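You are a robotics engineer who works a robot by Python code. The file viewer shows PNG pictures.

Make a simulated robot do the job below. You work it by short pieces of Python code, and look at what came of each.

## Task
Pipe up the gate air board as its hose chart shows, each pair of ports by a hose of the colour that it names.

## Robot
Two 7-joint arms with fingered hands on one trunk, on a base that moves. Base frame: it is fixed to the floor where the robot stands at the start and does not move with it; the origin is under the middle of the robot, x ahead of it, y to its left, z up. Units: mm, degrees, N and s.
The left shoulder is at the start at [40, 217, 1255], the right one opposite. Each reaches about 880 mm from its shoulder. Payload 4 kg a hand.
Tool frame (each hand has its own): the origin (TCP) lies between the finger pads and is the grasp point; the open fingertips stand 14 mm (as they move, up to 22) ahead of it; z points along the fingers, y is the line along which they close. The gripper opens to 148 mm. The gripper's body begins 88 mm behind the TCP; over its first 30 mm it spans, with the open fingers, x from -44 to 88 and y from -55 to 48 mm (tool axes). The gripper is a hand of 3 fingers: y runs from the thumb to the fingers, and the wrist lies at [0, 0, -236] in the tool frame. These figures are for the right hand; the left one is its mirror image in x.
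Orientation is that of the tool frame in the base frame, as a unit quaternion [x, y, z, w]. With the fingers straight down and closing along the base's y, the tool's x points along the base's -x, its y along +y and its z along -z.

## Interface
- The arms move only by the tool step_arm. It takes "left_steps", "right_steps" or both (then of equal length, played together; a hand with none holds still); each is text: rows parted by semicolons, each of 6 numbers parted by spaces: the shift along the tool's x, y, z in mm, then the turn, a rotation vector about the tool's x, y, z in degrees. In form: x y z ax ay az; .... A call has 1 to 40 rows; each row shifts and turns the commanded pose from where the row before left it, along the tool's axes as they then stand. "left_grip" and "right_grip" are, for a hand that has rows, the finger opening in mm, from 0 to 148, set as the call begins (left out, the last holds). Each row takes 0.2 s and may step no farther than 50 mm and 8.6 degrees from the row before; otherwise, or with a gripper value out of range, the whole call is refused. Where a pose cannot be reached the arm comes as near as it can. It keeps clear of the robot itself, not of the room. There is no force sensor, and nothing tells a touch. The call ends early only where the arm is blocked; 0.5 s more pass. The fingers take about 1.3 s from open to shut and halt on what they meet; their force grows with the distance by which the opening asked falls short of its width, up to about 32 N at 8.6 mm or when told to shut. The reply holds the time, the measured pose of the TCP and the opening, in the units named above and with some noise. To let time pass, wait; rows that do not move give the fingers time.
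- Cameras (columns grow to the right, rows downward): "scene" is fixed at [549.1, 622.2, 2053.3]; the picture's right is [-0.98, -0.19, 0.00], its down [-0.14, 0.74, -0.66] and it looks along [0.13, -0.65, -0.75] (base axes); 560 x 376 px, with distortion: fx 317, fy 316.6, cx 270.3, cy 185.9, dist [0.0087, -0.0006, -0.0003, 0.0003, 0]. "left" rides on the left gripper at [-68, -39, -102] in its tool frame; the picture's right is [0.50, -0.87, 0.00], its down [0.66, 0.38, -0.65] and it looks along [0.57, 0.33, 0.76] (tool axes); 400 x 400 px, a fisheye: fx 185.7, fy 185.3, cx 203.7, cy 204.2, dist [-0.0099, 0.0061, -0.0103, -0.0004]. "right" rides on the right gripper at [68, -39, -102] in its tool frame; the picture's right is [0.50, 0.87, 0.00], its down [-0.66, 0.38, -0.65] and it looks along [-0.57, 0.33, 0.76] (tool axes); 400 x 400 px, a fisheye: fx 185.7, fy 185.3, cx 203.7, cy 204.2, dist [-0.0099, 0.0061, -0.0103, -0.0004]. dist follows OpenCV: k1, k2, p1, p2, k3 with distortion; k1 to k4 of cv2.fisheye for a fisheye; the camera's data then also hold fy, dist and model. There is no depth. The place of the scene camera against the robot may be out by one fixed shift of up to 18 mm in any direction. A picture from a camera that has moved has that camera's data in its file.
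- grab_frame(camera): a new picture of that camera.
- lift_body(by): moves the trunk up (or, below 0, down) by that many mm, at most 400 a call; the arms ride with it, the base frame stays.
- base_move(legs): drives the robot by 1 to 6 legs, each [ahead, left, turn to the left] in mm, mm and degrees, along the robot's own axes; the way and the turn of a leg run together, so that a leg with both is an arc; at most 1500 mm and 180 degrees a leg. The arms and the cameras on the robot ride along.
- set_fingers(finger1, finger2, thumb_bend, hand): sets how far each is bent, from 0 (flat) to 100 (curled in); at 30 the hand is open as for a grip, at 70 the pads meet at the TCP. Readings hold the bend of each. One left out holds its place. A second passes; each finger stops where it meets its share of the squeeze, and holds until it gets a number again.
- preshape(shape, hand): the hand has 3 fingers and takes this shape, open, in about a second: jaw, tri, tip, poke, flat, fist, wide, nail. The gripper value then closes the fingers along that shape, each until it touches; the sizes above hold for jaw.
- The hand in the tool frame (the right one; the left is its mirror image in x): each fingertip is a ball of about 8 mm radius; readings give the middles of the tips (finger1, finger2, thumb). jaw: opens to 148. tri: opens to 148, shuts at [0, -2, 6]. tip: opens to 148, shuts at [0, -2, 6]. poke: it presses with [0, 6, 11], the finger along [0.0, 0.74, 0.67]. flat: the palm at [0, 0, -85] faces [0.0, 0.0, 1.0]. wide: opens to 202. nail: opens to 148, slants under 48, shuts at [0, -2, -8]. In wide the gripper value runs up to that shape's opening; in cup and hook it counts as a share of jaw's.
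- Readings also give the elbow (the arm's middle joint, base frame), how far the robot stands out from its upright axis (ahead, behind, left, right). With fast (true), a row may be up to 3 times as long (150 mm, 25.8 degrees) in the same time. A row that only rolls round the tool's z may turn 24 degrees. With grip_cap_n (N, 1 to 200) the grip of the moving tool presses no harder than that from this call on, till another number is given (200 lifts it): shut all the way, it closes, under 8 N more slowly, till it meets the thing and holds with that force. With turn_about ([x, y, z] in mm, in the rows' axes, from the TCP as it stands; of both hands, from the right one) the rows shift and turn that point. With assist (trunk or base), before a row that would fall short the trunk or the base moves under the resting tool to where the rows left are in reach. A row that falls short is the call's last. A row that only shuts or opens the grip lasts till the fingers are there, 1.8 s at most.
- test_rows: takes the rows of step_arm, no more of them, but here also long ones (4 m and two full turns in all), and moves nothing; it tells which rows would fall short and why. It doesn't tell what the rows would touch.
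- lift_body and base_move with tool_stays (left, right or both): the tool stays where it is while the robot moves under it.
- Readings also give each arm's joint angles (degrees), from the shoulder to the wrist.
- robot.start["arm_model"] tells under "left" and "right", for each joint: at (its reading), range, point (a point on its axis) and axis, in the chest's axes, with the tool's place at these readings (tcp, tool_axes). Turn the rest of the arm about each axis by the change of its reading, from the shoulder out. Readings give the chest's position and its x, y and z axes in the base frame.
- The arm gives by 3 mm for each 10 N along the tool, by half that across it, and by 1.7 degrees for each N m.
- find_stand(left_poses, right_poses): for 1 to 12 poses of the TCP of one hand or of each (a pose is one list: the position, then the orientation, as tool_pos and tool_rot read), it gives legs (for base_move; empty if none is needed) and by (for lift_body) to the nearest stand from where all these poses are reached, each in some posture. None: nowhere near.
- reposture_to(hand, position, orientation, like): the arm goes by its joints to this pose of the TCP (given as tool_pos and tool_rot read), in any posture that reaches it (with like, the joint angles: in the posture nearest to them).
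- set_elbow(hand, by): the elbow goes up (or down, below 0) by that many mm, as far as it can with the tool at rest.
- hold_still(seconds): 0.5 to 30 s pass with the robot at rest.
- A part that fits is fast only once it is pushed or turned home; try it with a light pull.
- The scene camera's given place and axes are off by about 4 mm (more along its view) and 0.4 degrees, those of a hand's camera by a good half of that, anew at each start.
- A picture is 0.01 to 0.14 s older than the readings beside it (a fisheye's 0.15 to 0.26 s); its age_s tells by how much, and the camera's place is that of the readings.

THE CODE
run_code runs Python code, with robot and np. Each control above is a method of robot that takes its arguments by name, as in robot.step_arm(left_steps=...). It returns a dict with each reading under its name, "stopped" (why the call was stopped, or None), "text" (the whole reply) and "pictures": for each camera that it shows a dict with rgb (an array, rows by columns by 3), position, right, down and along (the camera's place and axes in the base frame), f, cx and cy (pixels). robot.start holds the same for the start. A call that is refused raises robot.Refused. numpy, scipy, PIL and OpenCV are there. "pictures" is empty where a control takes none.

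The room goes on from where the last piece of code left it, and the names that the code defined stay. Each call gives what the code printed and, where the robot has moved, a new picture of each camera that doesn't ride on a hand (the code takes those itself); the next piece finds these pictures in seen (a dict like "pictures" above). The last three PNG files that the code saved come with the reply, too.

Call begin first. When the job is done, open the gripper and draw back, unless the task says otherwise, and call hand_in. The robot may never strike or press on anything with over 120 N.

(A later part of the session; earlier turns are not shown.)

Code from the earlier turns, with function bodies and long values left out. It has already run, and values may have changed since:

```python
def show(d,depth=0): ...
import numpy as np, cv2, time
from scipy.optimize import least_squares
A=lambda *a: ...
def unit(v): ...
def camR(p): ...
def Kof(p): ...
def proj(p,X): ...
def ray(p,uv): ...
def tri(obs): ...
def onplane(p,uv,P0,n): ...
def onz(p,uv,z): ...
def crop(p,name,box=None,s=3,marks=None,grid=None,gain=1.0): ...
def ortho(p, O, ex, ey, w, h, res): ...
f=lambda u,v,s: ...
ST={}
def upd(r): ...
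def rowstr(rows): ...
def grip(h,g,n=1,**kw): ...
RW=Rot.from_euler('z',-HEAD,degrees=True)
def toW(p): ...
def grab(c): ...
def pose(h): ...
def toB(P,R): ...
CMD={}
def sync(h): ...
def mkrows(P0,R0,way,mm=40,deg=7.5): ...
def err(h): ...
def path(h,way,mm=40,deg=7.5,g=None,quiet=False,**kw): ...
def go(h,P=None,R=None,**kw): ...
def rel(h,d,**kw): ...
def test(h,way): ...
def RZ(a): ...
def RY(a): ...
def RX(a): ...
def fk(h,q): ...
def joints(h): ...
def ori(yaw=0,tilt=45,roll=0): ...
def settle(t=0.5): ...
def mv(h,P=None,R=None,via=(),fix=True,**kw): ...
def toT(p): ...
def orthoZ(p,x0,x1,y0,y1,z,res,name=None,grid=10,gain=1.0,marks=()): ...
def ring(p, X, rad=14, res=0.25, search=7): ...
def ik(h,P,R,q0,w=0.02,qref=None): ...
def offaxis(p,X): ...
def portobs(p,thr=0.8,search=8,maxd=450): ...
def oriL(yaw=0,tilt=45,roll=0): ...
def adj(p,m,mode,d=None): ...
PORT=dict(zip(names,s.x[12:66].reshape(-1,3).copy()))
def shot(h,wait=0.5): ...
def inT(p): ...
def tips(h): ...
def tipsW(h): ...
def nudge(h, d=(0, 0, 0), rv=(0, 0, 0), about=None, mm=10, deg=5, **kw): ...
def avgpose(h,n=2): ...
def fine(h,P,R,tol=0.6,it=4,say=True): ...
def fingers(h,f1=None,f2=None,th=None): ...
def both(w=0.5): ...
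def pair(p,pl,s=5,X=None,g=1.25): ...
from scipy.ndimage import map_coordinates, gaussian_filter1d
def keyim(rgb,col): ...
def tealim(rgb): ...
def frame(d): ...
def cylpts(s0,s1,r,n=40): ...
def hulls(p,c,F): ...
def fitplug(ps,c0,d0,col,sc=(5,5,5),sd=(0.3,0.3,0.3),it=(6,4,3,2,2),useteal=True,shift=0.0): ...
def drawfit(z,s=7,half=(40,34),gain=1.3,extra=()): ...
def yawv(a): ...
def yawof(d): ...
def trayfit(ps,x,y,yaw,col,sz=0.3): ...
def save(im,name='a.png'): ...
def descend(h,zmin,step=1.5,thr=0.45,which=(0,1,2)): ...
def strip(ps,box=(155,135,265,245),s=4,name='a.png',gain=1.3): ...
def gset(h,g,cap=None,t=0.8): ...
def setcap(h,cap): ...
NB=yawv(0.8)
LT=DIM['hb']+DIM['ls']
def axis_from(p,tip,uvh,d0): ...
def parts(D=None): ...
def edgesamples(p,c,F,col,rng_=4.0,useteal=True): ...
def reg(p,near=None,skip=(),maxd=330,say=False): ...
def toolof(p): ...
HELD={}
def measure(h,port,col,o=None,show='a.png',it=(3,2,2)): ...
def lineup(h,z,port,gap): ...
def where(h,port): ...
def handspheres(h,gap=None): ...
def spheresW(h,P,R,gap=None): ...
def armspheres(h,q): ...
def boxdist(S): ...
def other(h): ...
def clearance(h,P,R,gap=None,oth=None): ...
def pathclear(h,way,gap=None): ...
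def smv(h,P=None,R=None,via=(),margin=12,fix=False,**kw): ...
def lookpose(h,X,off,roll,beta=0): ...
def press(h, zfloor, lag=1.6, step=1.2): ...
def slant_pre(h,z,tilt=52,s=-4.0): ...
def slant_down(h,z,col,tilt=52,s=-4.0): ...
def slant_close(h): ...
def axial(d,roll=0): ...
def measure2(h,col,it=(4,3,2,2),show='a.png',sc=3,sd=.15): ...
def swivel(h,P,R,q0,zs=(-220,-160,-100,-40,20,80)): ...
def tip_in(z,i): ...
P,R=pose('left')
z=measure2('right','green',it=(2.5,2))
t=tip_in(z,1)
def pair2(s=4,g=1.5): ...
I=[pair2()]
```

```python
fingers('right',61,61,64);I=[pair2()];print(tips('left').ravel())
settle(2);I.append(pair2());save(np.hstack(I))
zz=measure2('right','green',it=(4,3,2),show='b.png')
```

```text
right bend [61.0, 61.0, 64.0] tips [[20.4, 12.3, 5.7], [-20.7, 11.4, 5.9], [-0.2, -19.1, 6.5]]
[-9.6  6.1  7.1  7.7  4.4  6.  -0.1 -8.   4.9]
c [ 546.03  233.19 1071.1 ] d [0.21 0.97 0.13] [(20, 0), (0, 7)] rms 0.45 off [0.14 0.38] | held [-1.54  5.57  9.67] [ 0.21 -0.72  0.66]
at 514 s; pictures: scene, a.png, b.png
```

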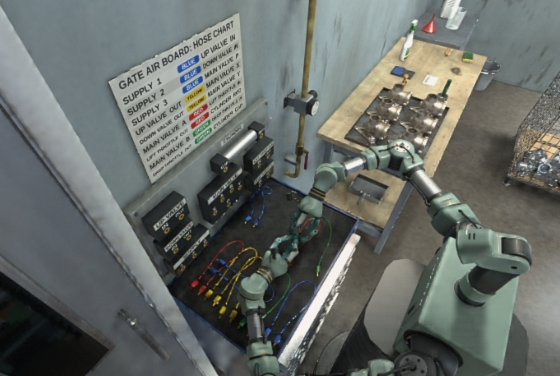

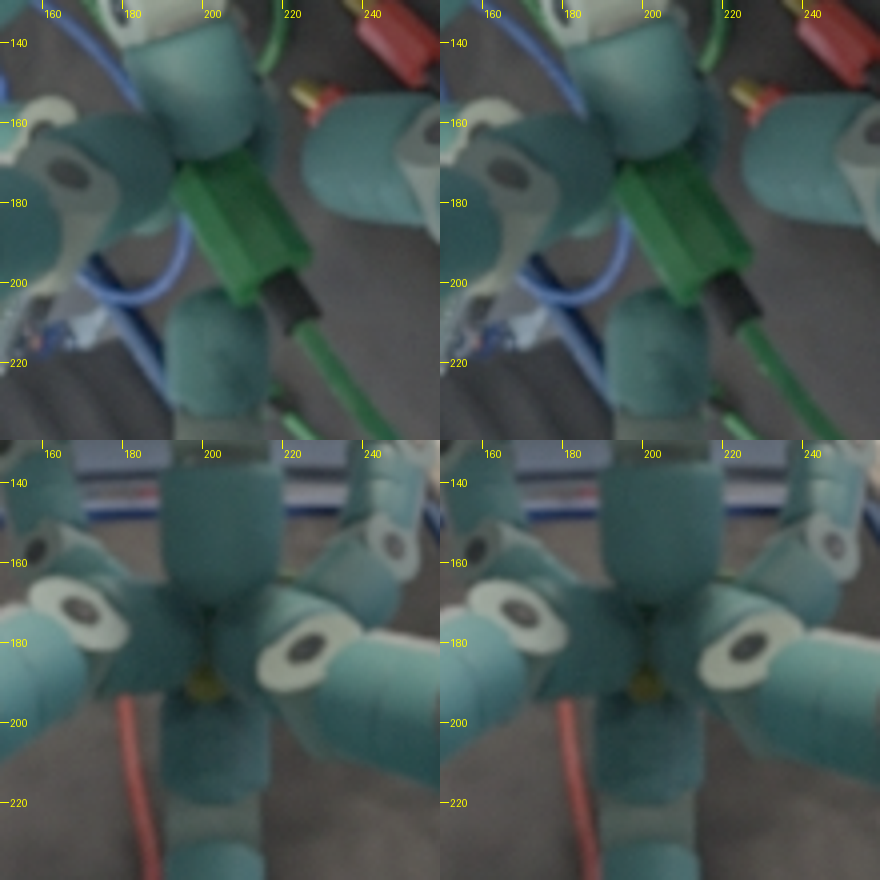

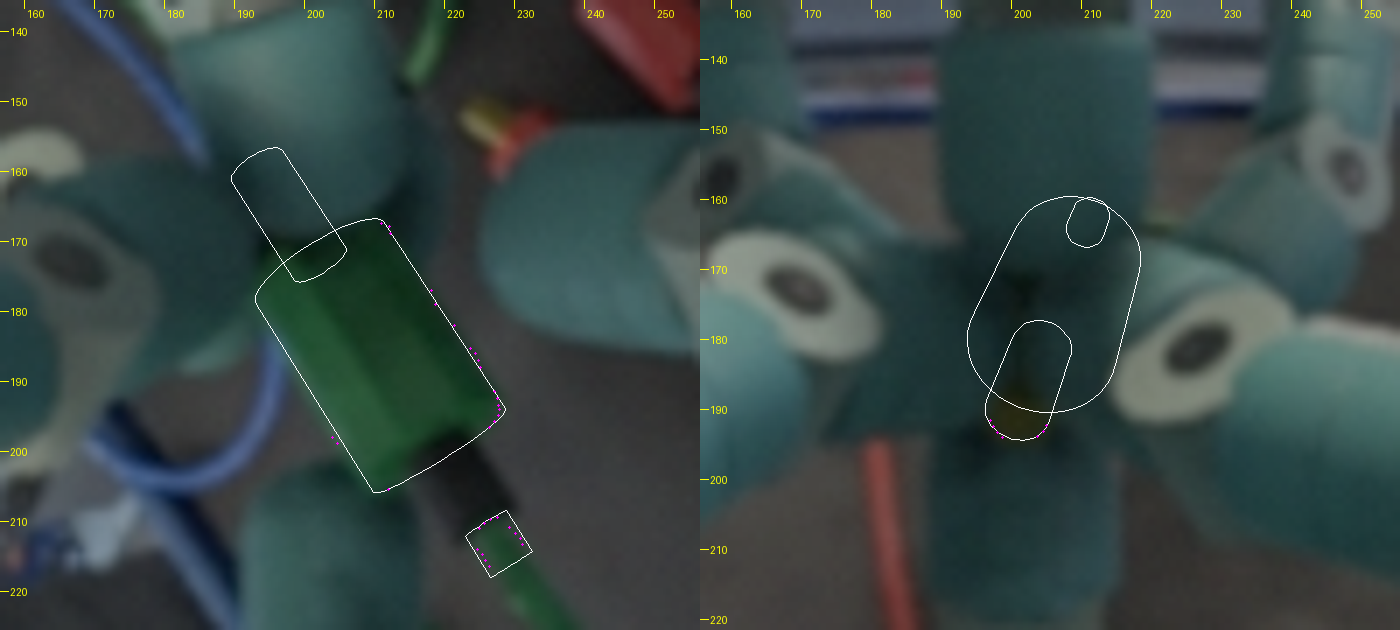

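```python
cW=(zz['c']+z['c'])/2+A(0,0,-0.5)
upd(robot.set_elbow(hand='right',by=-120));print(joints('right'),pose('right')[0])
R1=ori(88,65);mv('right',cW-R1.apply([0,3,11]),R1,fix=False,deg=4)
gset('right',34,cap=8,t=0.5)
R2=ori(86,86);mv('right',cW-R2.apply([0,0,9]),R2,fix=False,deg=4)
P,R=pose('right');HELD['c']=R.inv().apply(cW-P);HELD['d']=R.inv().apply(unit([0.12,1,0.1]))
zz=measure2('right','green',it=(4,3,2),show='b.png')
```

```text
[ 66.8  38.3 -57.3  98.5 -99.4  81.8 -61.8] [ 547.35  228.76 1082.3 ]
right at [ 547.87  225.28 1078.9 ] err [ 1.45  0.57 -0.26] [ 0.1  -0.18  0.25] gap 22.6 q [ 55.  40. -48.  98. -89.  72. -69.]
right at [ 547.96  226.08 1072.6 ] err [1.86 1.63 0.18] [-0.1   0.09 -0.13] gap 33.9 q [ 39.  36. -36.  94. -74.  66. -86.]
c [ 547.44  233.56 1073.32] d [0.14 0.99 0.05] [(30, 0), (8, 3)] rms 0.45 off [ 0.81 -0.92] | held [-0.63 -2.03  7.16] [ 0.07 -0.12  0.99]
at 520 s; pictures: scene, b.png
```

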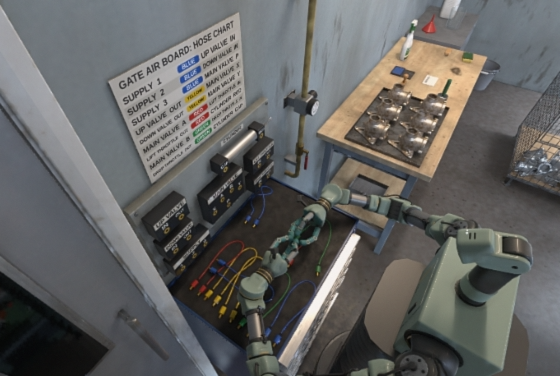

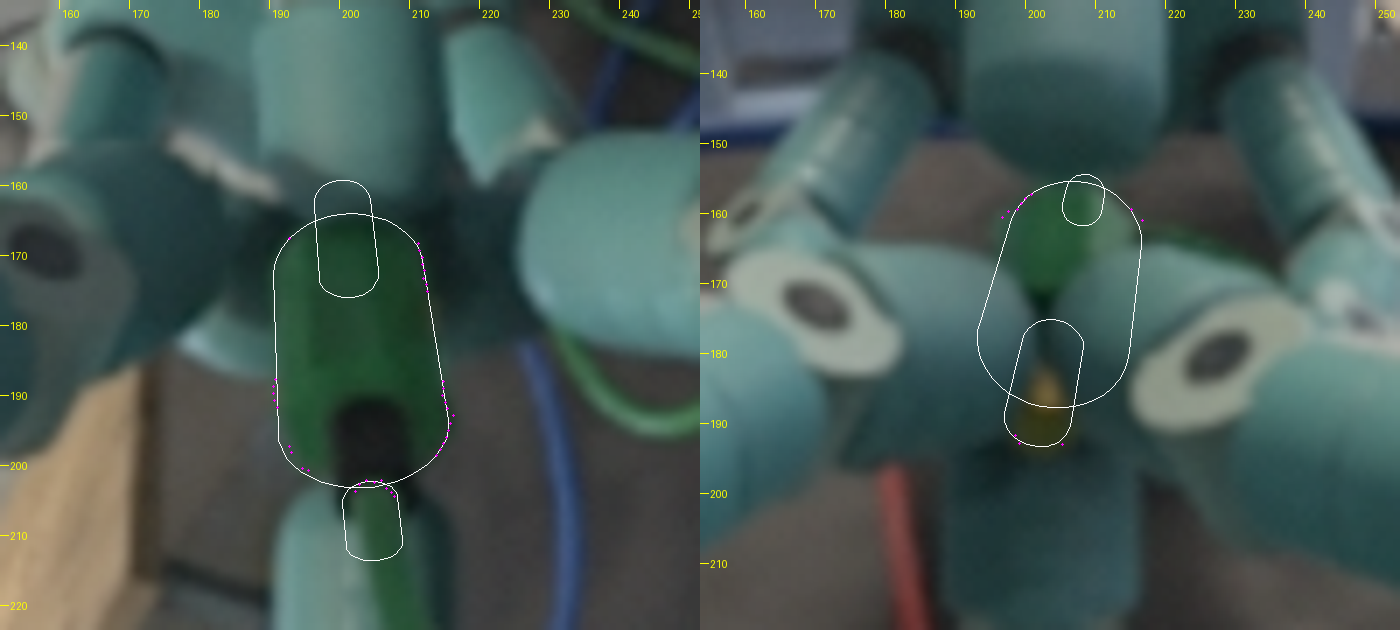

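```python
P,R=pose('right');nudge('right',R.apply(HELD['c']-A(0,0,9)),mm=3)
gset('right',0,cap=6,t=1);I=[pair2()];print(tips('right').ravel())
gset('right',0,cap=20,t=0.5);gset('left',30,t=0.5);I.append(pair2());print(tips('right').ravel())
P,R=pose('left');nudge('left',R.apply([0,0,-30]),mm=10);I.append(pair2());print(tips('right').ravel())
save(np.hstack(I))
HELD['c']=A(0,0,9)
zz=measure2('right','green',it=(4,3,2),show='b.png')
crop(zz['ps'][0],'c.png',s=2,gain=1.3)
```

```text
[ 13.3   7.9   6.5 -11.6   7.1   5.7   0.3 -13.8   5.3]
[ 11.3   6.9   4.5 -11.1   6.3   6.7  -0.5 -13.3   6. ]
[ 11.3   6.9   4.5 -11.1   6.3   6.7  -0.5 -13.3   6. ]
c [ 547.34  230.87 1073.03] d [ 0.12  0.99 -0.  ] [(6, 8), (1, 9)] rms 0.43 off [-0.06 -0.67] | held [0.53 0.17 6.97] [ 0.05 -0.07  1.  ]
at 529 s; pictures: scene, a.png, b.png, c.png
```

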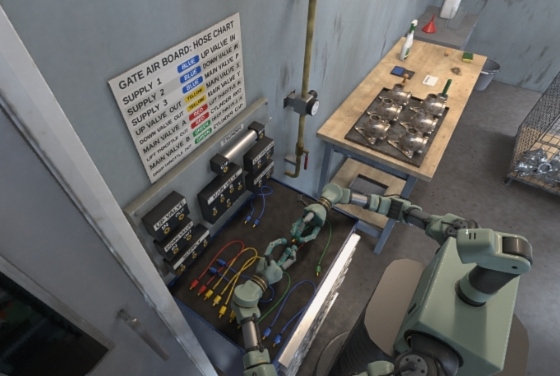

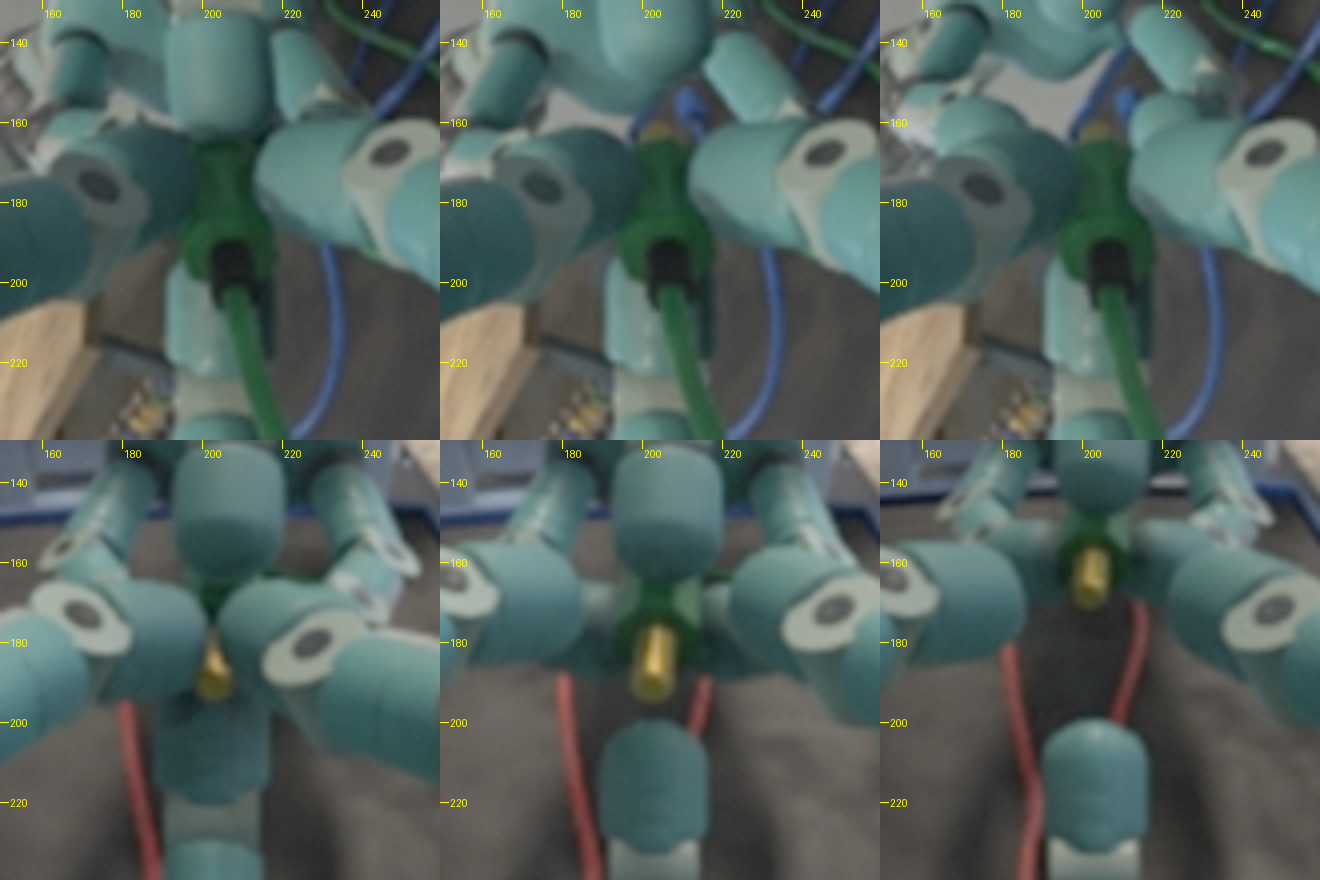

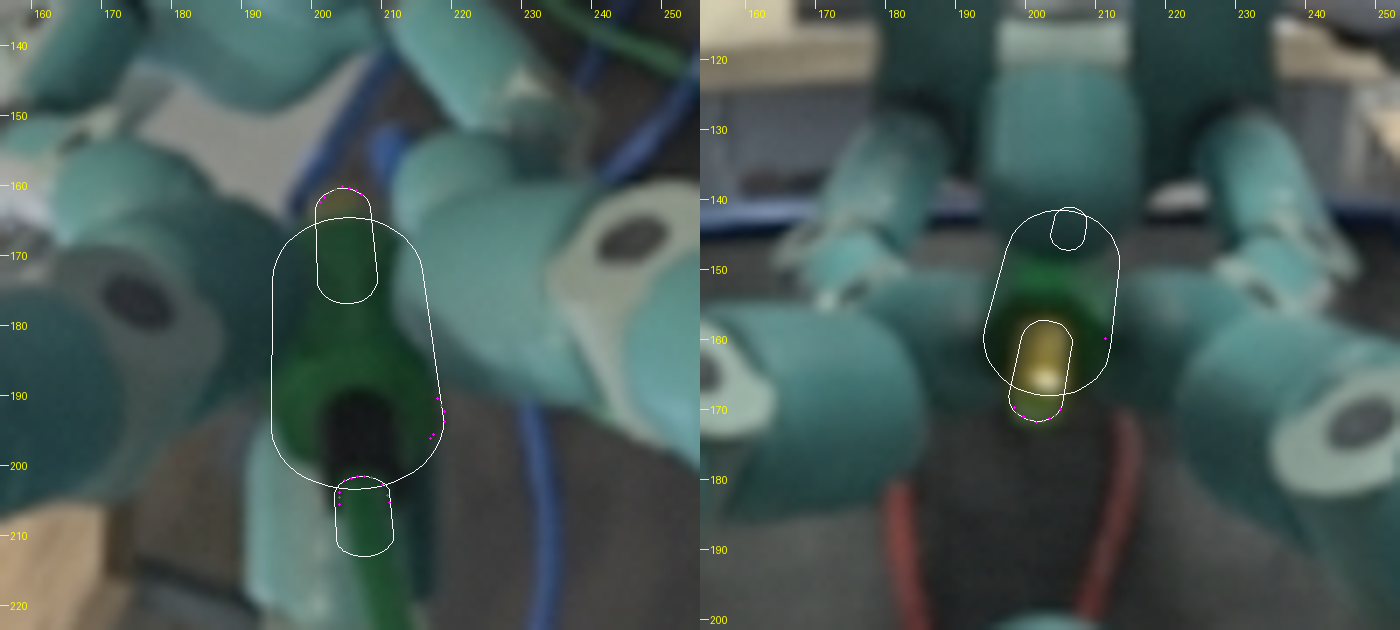

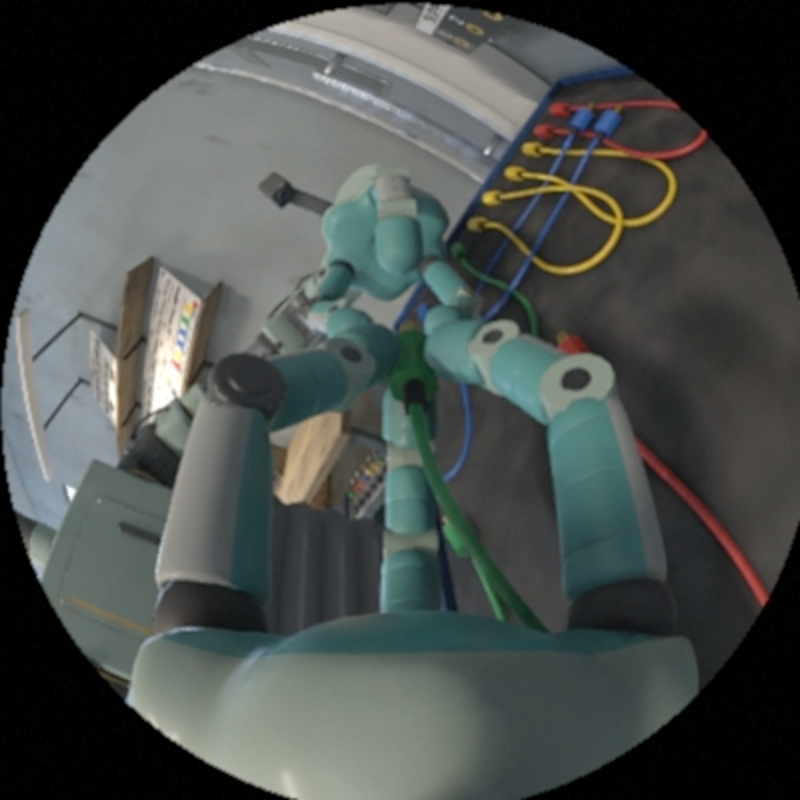

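```python
smv('left',A(560,380,1120),ori(-85,80,50),via=[(pose('left')[0]+A(0,40,0),pose('left')[1])],margin=5)
sync('right')
def testfull(h,way,mm=40,deg=7.5):
    sync(h);rows=mkrows(*CMD[h],way,mm,deg)
    if len(rows)>40: rows=mkrows(*CMD[h],way,mm*2,deg*2)
    return robot.test_rows(**{h+'_steps':rowstr(rows)})
r=testfull('right',[(A(620,180,1110),ori(45,88)),(A(720,122,1105),ori(1,88))]);print(r)
```

```text
left at [ 564.48  382.9  1117.2 ] err [ 4.48  2.9  -2.8 ] [ 0.01 -0.14 -0.08] gap 30.2
left at [ 564.48  382.9  1117.2 ] err [ 4.48  2.9  -2.8 ] [ 0.01 -0.14 -0.08] gap 30.2 q [  59.   50.  -60.   94.  -54.   58. -138.]
{'stopped': None, 'text': 'every row is in reach\nright fingertips at the last pose, as now bent (base frame): [[709.0, -186.0, 1099.0], [719.0, -165.0, 1100.0], [715.0, -175.0, 1119.0]]', 'every row is in reach': '', 'right fingertips at the last pose, as now bent (base frame)': [[709.0, -186.0, 1099.0], [719.0, -165.0, 1100.0], [715.0, -175.0, 1119.0]], 'pictures': {}}
at 531 s; pictures: scene
```

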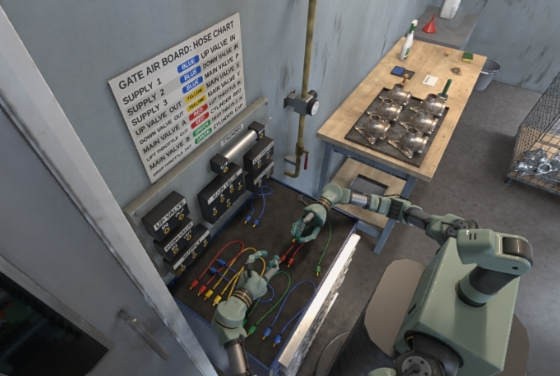

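```python
for P_,yw in(((580,210,1100),68),((620,180,1110),48),((660,150,1110),25),((720,122,1105),1)):
    smv('right',A(P_),ori(yw,88),mm=20,deg=5);print(RW.apply(ST['right_elbow']))
```

```text
right at [ 579.48  210.04 1100.  ] err [-0.52  0.04 -0.  ] [ 0.14 -0.04 -0.03] gap 11.7 q [ 35.  39. -33. 105. -82.  44. -62.]
[ 263.   -152.07 1027.2 ]
right at [ 621.14  181.06 1109.4 ] err [ 1.14  1.06 -0.6 ] [-0.33  0.11  0.08] gap 12.3 q [  33.   39.  -32.  113. -123.   32.  -18.]
[ 251.14 -155.11 1021.5 ]
right at [ 658.77  152.84 1111.8 ] err [-1.23  2.84  1.8 ] [-0.27  0.01  0.77] gap 12.3 q [  23.   11.   -7.  118. -164.   59.  -24.]
[240.58   1.37 933.9 ]
Traceback (most recent call last):
  File "code78", line 3, in <module>
    smv('right',A(P_),ori(yw,88),mm=20,deg=5);print(RW.apply(ST['right_elbow']))
    ~~~^^^^^^^^^^^^^^^^^^^^^^^^^^^^^^^^^^^^^^
Exception: right hand would fall short: row 1 (row 1: joint 5 at its end (1 is at the shoulder); short by 68.0 mm and 25.0 degrees; another posture of the arm reaches the last pose; with assist the robot looks for a place from which the rows are in reach)
at 535 s; pictures: scene
```

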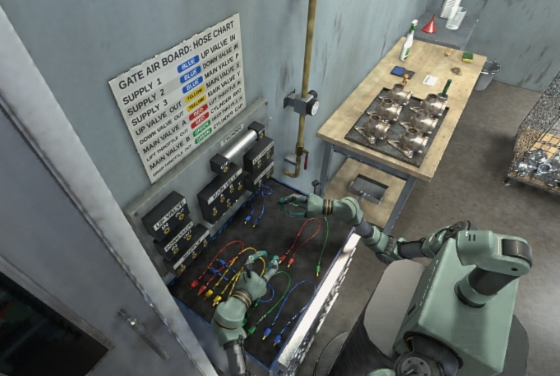

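```python
def elb(h): return RW.apply(ST[h+'_elbow'])
smv('right',A(580,210,1110),ori(72,88),via=[(A(620,180,1110),ori(48,88))],mm=20,deg=5);print(elb('right'))
upd(robot.set_elbow(hand='right',by=float(1230-elb('right')[2])));print(joints('right'),elb('right'))
for P_,yw in(((620,180,1110),48),((660,150,1110),25),((720,122,1105),1)):
    smv('right',A(P_),ori(yw,88),mm=20,deg=5);print(elb('right'))
```

```text
right at [ 580.65  205.54 1110.9 ] err [ 0.65 -4.46  0.9 ] [ 0.25  0.04 -0.06] gap 12.4 q [ 31.  27. -15. 102. -98.  68. -68.]
[266.33 -95.33 989.4 ]
[  78.3   52.4  -98.1  101.8   13.7   28.4 -132.2] [ 314.65 -205.5  1201.7 ]
right at [ 619.56  182.44 1107.4 ] err [-0.44  2.44 -2.6 ] [ 0.3  -0.08  0.01] gap 12.5 q [  50.   51.  -62.  113.   25.  -10. -134.]
[ 273.53 -205.35 1102.  ]
right at [ 658.86  148.85 1111.  ] err [-1.14 -1.15  1.  ] [-0.25  0.08  0.25] gap 12.5 q [  36.   39.  -41.  118.   16.  -43. -123.]
[ 264.37 -147.67 1027.3 ]
right at [ 720.16  122.55 1104.7 ] err [ 0.16  0.55 -0.3 ] [ 0.09  0.18 -0.01] gap 12.4 q [  35.   20.  -34.  108.   -1.  -64. -116.]
[295.1  -47.12 983.6 ]
at 546 s; pictures: scene
```

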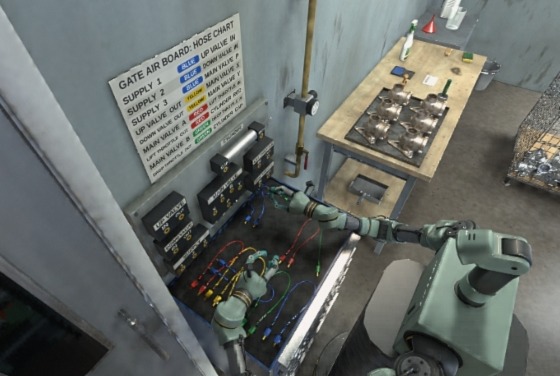

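```python
upd(robot.set_elbow(hand='right',by=float(1150-elb('right')[2])));print(joints('right'),elb('right'))
X=PORT['DRI']
PL,RL=lookpose('left',X-NB*30,A(-45,165,70),60,5);print(PL)
smv('left',PL,RL)
z=measure('right','DRI','green',it=(4,3,2,2))
```

```text
[ 70.4  37.4 -89.1 107.8   5.2 -83.  -60.6] [ 365.11 -134.34 1152.3 ]
[ 733.49  214.98 1070.27]
left at [ 731.52  211.71 1067.  ] err [-1.98 -3.26 -3.27] [-0.07 -0.2   0.15] gap 30.2
left at [ 731.52  211.71 1067.  ] err [-1.98 -3.26 -3.27] [-0.07 -0.2   0.15] gap 30.2 q [  70.   14.  -67.   52.  -66.   52. -144.]
left reg ['DRI'] [0.64 0.   0.79] res 0.03
right reg ['DRI', 'DRO', 'Y', 'LI', 'LO', 'B'] [ 0.58 -0.06  0.16] res 0.56
tip-port [-35.61  -2.16  -1.11] d [ 1.   -0.02  0.03] [(1, 10), (10, 30)] rms 0.42 held tip [ 1.72 -1.06 32.3 ] [ 0.04 -0.07  1.  ]
at 550 s; pictures: scene, a.png
```

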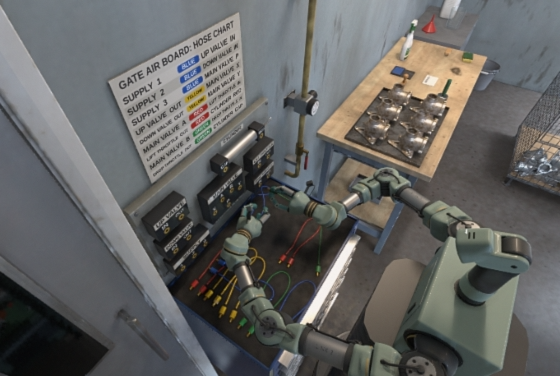

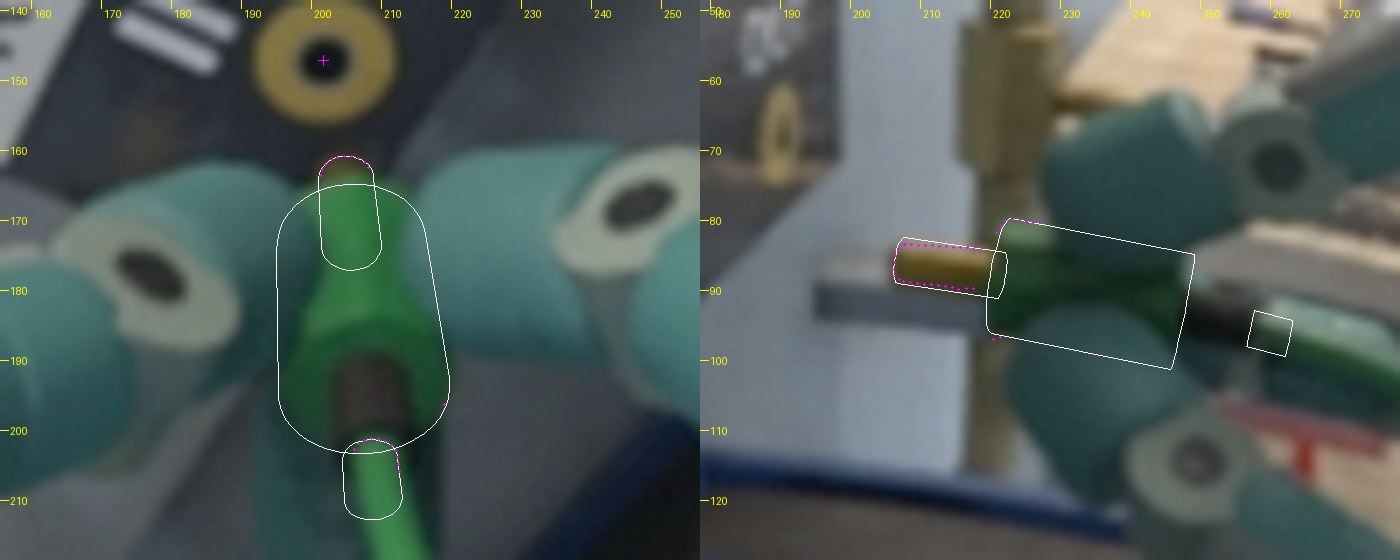

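```python
src10=r'''
RING=10.0
def ringfit(p,port,hide=(),r=None,say=False):
    # shift the camera across its line of sight so that the ring's outer edge fits
    r=r or RING;X=PORT[port];K=keyim(p['rgb'],'brass');teal=tealim(p['rgb']);ey=np.cross([0,0,1],NB)
    t=np.arange(72)*2*np.pi/72;U=np.outer(np.cos(t),ey)+np.outer(np.sin(t),[0,0,1]);q=dict(p)
    v=unit(X-p['position']);a=unit(np.cross(v,[0,0,1]));b=np.cross(v,a);tot=np.zeros(2)
    for rg in(3,2,1.5):
        uv=proj(q,X+r*U);tg=np.roll(uv,-1,0)-np.roll(uv,1,0);cen=uv.mean(0);S=[]
        for i in range(72):
            n=unit([tg[i,1],-tg[i,0]]);n=n if n@(uv[i]-cen)>0 else -n
            if any(cv2.pointPolygonTest(h.astype(np.float32),(float(uv[i,0]),float(uv[i,1])),True)>-2.5 for h in hide): continue
            ts=np.arange(-rg-1.5,rg+1.51,0.25);xy=uv[i][None]+ts[:,None]*n
            if xy.min()<1 or xy.max()>398: continue
            pr=map_coordinates(K,[xy[:,1],xy[:,0]],order=1);g=-gaussian_filter1d(pr,2.0,order=1,mode='nearest')*4
            j=(g*(np.abs(ts)<=rg)).argmax()
            if g[j]<3 or j<6 or j>len(ts)-7 or pr[j+6]>0.55*pr[j-6]: continue
            if map_coordinates(teal,[xy[max(j-6,0):j+7,1],xy[max(j-6,0):j+7,0]],order=0).max()>0 : continue
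            w=np.clip(g[j-5:j+6],0,None)**2;S.append((X+r*U[i],uv[i]+n*(ts[j-5:j+6]*w).sum()/w.sum(),n,U[i]))
        if len(S)<8: q['ringn']=len(S);return q
        M,O,N,UU=[A([s[k] for s in S]) for k in range(4)]
        s=least_squares(lambda x:np.r_[((proj(q,M-a*x[0]-b*x[1]+UU*x[2])-O)*N).sum(1)/0.3,(tot+x[:2])/1.5,x[2]/0.15],np.zeros(3),loss='soft_l1')
        q['position']=q['position']+a*s.x[0]+b*s.x[1];tot+=s.x[:2]
    q['ringn']=len(S);q['ringshift']=tot;q['ringdr']=s.x[2]
    if say: print(p['cam'],'ring n',len(S),'shift',tot,'dr %.2f'%s.x[2])
    return q
def lateral(e): return A(e@NB,e@np.cross([0,0,1],NB),e[2])
def near(h,port,col,show='a.png',say=True,wait=0.5):
    po=reg(shot(other(h),wait),skip=(port,));ph=reg(shot(h,0),skip=(port,))
    P,R=toolof(ph);c=P+R.apply(HELD['c']);d=R.apply(HELD['d']);F=frame(d)
    ph=ringfit(ph,port,[v[0] for v in hulls(ph,c,F).values()]);po=ringfit(po,port,[v[0] for v in hulls(po,c,F).values()])
    P,R=toolof(ph);c=P+R.apply(HELD['c'])
    z=fitplug([po],c,d,col,it=(3,2,2),sc=(1.2,1.2,1.2),sd=(.02,.02,.02))
    t0=c+LT*d;tip,er=tri([(ph,proj(ph,t0)[0]),(po,proj(po,z['tip'])[0])])
    e=lateral(tip-PORT[port])
    if say: print('near',e,'own eye only',lateral(t0-PORT[port]),'ringn',ph['ringn'],po['ringn'],z['n'],'miss',er)
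    z2=dict(c=tip-LT*d,d=d,F=F,ps=[ph,po],S=[[],z['S'][0]],off=np.zeros((2,2)),tip=tip,e=e)
    if show: save(drawfit(z2,7,half=(50,40),extra=[PORT[port]]),show)
    return z2
'''
open('lib10.py','w').write(src10); exec(src10)
for v in z['ps']:
    for r_ in (9.5,10,10.5): ringfit(v,'DRI',r=r_,say=True)
lineup('right',z,'DRI',19)
z=measure('right','DRI','green');z=measure('right','DRI','green')
```

```text
right ring n 72 shift [-0.05 -0.17] dr 0.07
right ring n 72 shift [-0.05 -0.17] dr -0.40
right ring n 72 shift [-0.06 -0.17] dr -0.91
left ring n 72 shift [-0.04 -0.36] dr 0.13
left ring n 72 shift [-0.03 -0.36] dr -0.34
left ring n 72 shift [-0.03 -0.36] dr -0.86
left reg ['DRI'] [ 0.49 -0.15  1.14] res 0.03
right reg ['DRI', 'DRO', 'Y', 'LI', 'LO', 'A', 'B'] [0.53 0.2  0.55] res 0.46
tip-port [-18.12  -1.02   1.15] d [ 1.   -0.03 -0.01] [(3, 5), (6, 27)] rms 0.65 held tip [ 3.64 -0.89 32.48] [ 0.08 -0.05  1.  ]
left reg ['DRI'] [ 0.49 -0.15  1.14] res 0.03
right reg ['DRI', 'DRO', 'Y', 'LI', 'LO', 'A', 'B'] [0.81 0.12 0.65] res 0.42
tip-port [-18.16  -2.5    1.13] d [ 1.   -0.06 -0.02] [(1, 7), (10, 26)] rms 0.67 held tip [ 5.18 -0.73 32.15] [ 0.11 -0.05  0.99]
at 553 s; pictures: scene, a.png
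```

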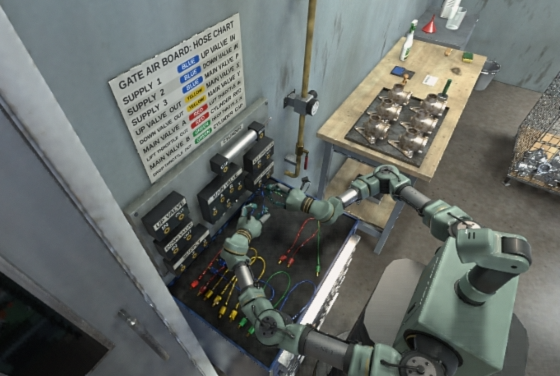

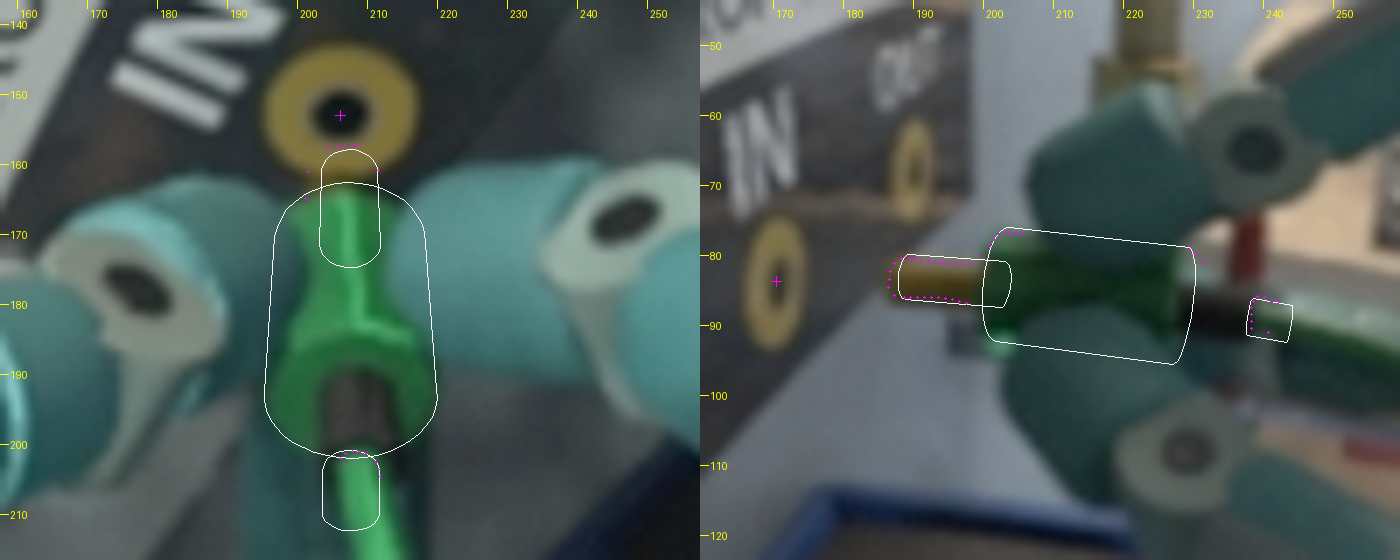

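```python
RING=9.55
HELD.update(d=unit([0.04,-0.07,1]));HELD['c']=A(1.72,-1.06,32.3)-LT*HELD['d']
def measure(h,port,col,show='a.png',it=(3,2,2),say=True):
    po=ringfit(reg(shot(other(h)),port),port);ph=ringfit(reg(shot(h,0),port),port)
    P,R=toolof(ph);c0=P+R.apply(HELD['c']);d0=R.apply(HELD['d'])
    z=fitplug([ph,po],c0,d0,col,it=it,sc=(2,2,2),sd=(.1,.1,.1),shift=0.3)
    HELD['c']=R.inv().apply(z['c']-P);HELD['d']=R.inv().apply(z['d']);HELD['tip']=HELD['c']+LT*HELD['d']
    z['e']=lateral(z['tip']-PORT[port])
    if say: print('tip-port',z['e'],'d',z['d'].round(3),z['n'],'rms %.2f'%z['rms'],'ring',ph['ringn'],po['ringn'],'held tip',HELD['tip'],HELD['d'],'px',proj(inT(ph),HELD['tip'])[0])
    if show: save(drawfit(z,7,half=(50,40),extra=[PORT[port]]),show)
    return z
nudge('right',-NB*13)
for i in range(3): z=measure('right','DRI','green')
```

```text
tip-port [-32.44   0.91   1.18] d [ 1.    0.01 -0.01] [(0, 10), (9, 30)] rms 0.35 ring 72 72 held tip [ 1.76 -1.03 32.07] [ 0.04 -0.05  1.  ] px [204.98 164.28]
tip-port [-32.63   0.93   1.21] d [ 1.    0.02 -0.01] [(0, 10), (10, 30)] rms 0.34 ring 72 72 held tip [ 1.83 -1.03 31.93] [ 0.04 -0.05  1.  ] px [205.04 164.3 ]
tip-port [-32.56   0.88   1.18] d [ 1.    0.02 -0.01] [(1, 10), (9, 30)] rms 0.37 ring 72 72 held tip [ 1.85 -0.91 32.13] [ 0.04 -0.05  1.  ] px [205.17 164.23]
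at 555 s; pictures: scene, a.png
```

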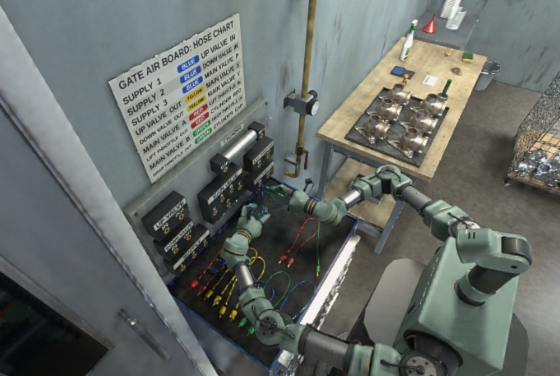

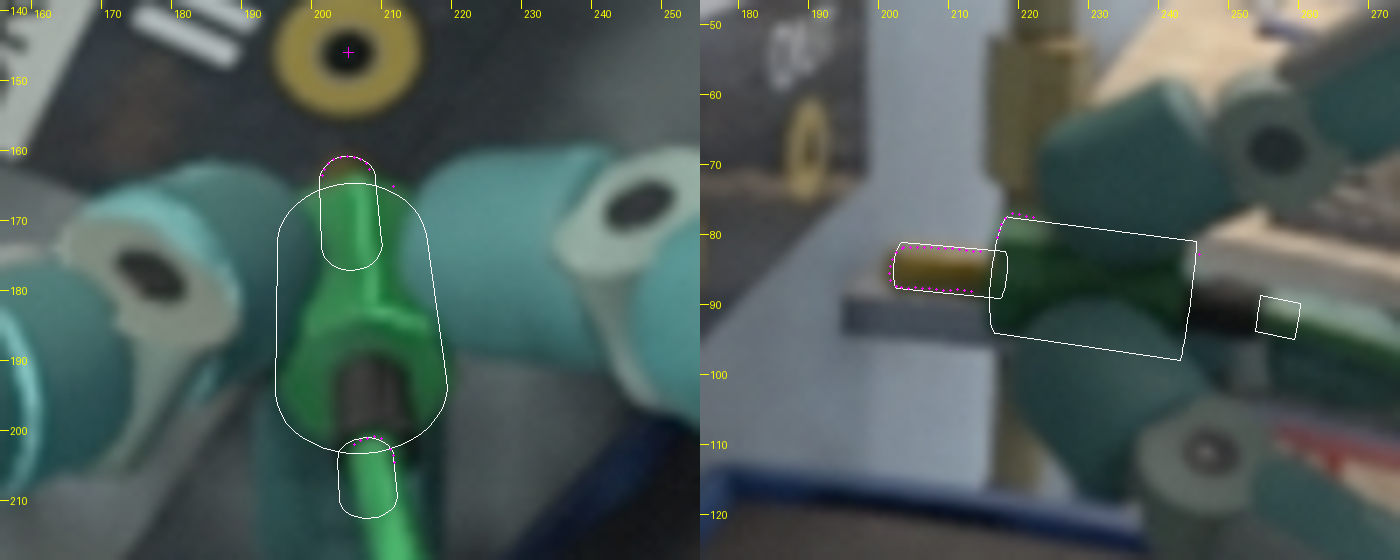

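```python
EY=np.cross([0,0,1],NB)
def board(e): return NB*e[0]+EY*e[1]+A(0,0,e[2])
nudge('right',board(A(-9,0,0)-z['e']),mm=6)
for i in range(5):
    z=near('right','DRI','green')
    if np.hypot(*z['e'][1:])<0.35: break
    nudge('right',board(A(0.3,-z['e'][1],-z['e'][2])))
```

```text
near [-9.84  1.57  1.16] own eye only [-9.92  1.65  0.87] ringn 50 72 [(12, 26)] miss [0.4, 0.3]
near [-9.2   0.3  -0.67] own eye only [-9.22  0.43 -1.01] ringn 48 72 [(9, 26)] miss [0.4, 0.3]
near [-9.84 -0.96  0.08] own eye only [-9.95 -0.85 -0.28] ringn 47 72 [(11, 26)] miss [0.5, 0.4]
near [-9.53  0.13  0.16] own eye only [-9.63  0.2  -0.1 ] ringn 47 72 [(10, 26)] miss [0.4, 0.3]
at 560 s; pictures: scene, a.png
```

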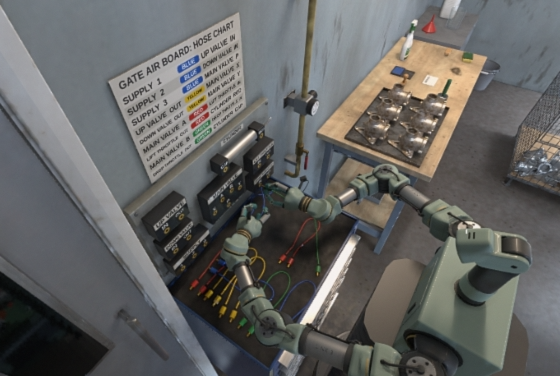

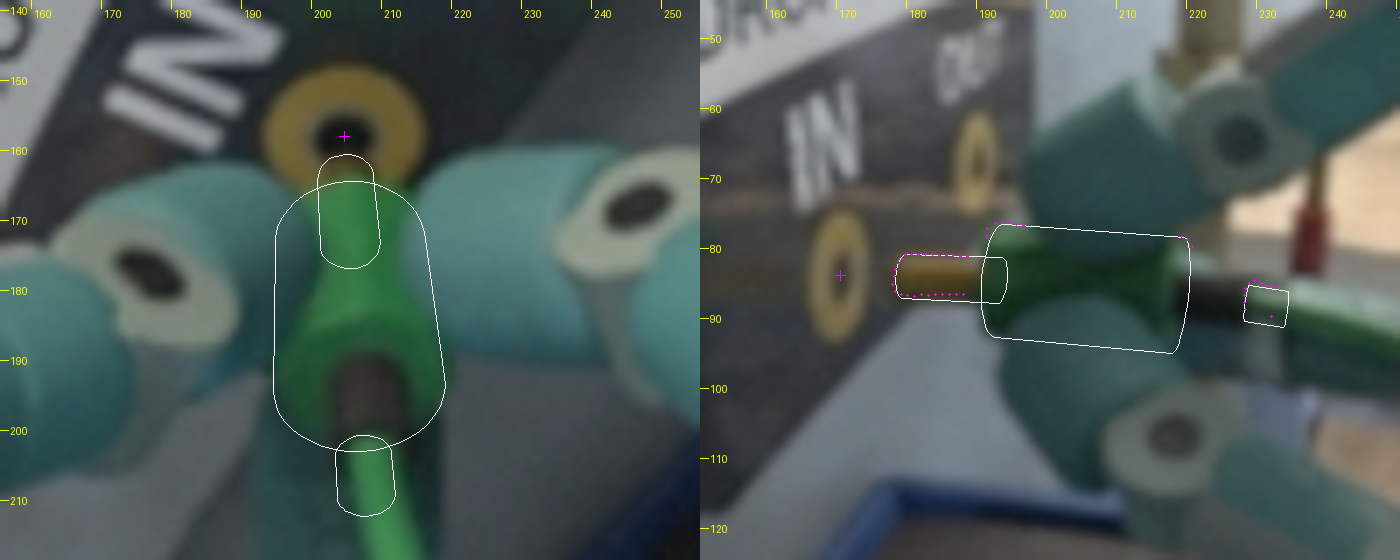

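```python
_es=edgesamples
def edgesamples(p,c,F,col,rng_=4.0,useteal=True):
    S=_es(p,c,F,col,rng_,useteal)
    for h in p.get('hide',()):
        S=[a for a in S if (a[3]!='stem' and col!='yellow') or cv2.pointPolygonTest(h,(float(a[1][0]),float(a[1][1])),True)<-2.5]
    return S
def ringpoly(p,port):
    t=np.arange(36)*2*np.pi/36;return proj(p,PORT[port]+RING*(np.outer(np.cos(t),EY)+np.outer(np.sin(t),[0,0,1]))).astype(np.float32)
def near(h,port,col,show='a.png',say=True,wait=0.5):
    po=reg(shot(other(h),wait),skip=(port,));ph=reg(shot(h,0),skip=(port,))
    P,R=toolof(ph);c=P+R.apply(HELD['c']);d=R.apply(HELD['d']);F=frame(d)
    ph=ringfit(ph,port,[v[0] for v in hulls(ph,c,F).values()]);po=ringfit(po,port,[v[0] for v in hulls(po,c,F).values()])
    P,R=toolof(ph);c=P+R.apply(HELD['c']);po['hide']=[ringpoly(po,port)]
    z=fitplug([po],c,d,col,it=(3,2,2),sc=(1.2,1.2,1.2),sd=(.02,.02,.02))
    t0=c+LT*d;tip,er=tri([(ph,proj(ph,t0)[0]),(po,proj(po,z['tip'])[0])])
    e=lateral(tip-PORT[port]);e0=lateral(t0-PORT[port])
    if say: print('near',e,'own',e0,'ringn',ph['ringn'],po['ringn'],z['n'],'miss',er,'tcp',lateral(pose(h)[0]-PORT[port]))
    z2=dict(c=tip-LT*d,d=d,F=F,ps=[ph,po],S=[[],z['S'][0]],off=np.zeros((2,2)),tip=tip,e=e,e0=e0)
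    z2['im']=drawfit(z2,5,half=(50,36),extra=[PORT[port]])
    if show: save(z2['im'],show)
    return z2
I=[]
nudge('right',NB*7,mm=3)
for i in range(4):
    z=near('right','DRI','green');I.append(z['im'])
    if np.hypot(*z['e'][1:])<0.45: break
    nudge('right',board(A(0,-z['e'][1],-z['e'][2])*0.8))
save(np.vstack(I[-3:]))
```

```text
near [-1.54 -0.02  0.21] own [-1.55  0.1  -0.13] ringn 33 55 [(8, 9)] miss [0.4, 0.3] tcp [-34.66  -0.38   0.81]
at 561 s; pictures: scene, a.png
```

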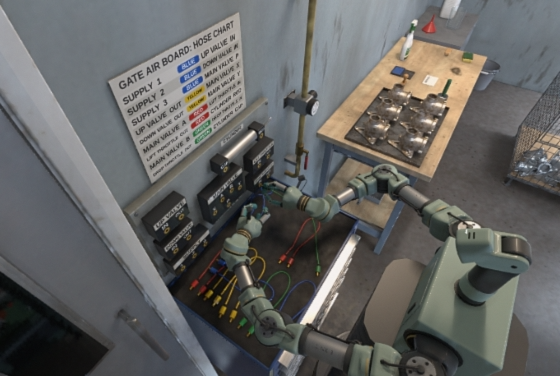

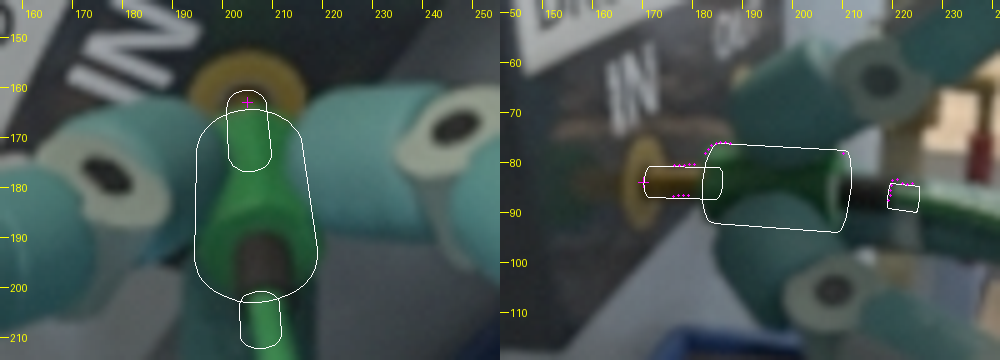

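```python
I=[];x0=z['e'][0]
for i in range(1,5):
    nudge('right',NB*3,mm=3);z=near('right','DRI','green');I.append(z['im']);print('  asked %.1f'%(x0+3*i),tips('right').ravel())
    if x0+3*i-z['e'][0]>2.6: break
save(np.vstack(I))
```

```text
near [ 0.6  -0.13  0.62] own [0.64 0.02 0.26] ringn 31 44 [(6, 3)] miss [0.4, 0.3] tcp [-31.72   0.63   1.71]
  asked 1.5 [ 12.2   8.5   4.5  -9.6   6.    5.1  -0.1 -12.2   5.3]
near [ 2.76 -0.71  0.73] own [ 3.31 -0.41  0.51] ringn 27 41 [(6, 0)] miss [0.0, 0.0] tcp [-30.32   0.12  -0.09]
  asked 4.5 [ 12.2   8.5   4.5  -9.6   6.    5.1   0.4 -11.2   4.7]
near [ 5.73 -0.65  0.76] own [ 6.15 -0.31  0.29] ringn 19 38 [(5, 0)] miss [0.4, 0.3] tcp [-26.15   0.77   0.31]
  asked 7.5 [ 12.2   8.5   4.5  -9.6   6.    5.1   0.4 -11.2   4.7]
near [ 6.61 -0.85  0.69] own [ 7.39 -0.35  0.18] ringn 13 34 [(6, 0)] miss [0.3, 0.2] tcp [-26.16   0.54   0.51]
  asked 10.5 [ 12.3   6.5   5.4  -9.6   6.    5.1   0.4 -11.2   4.7]
at 567 s; pictures: scene, a.png
```

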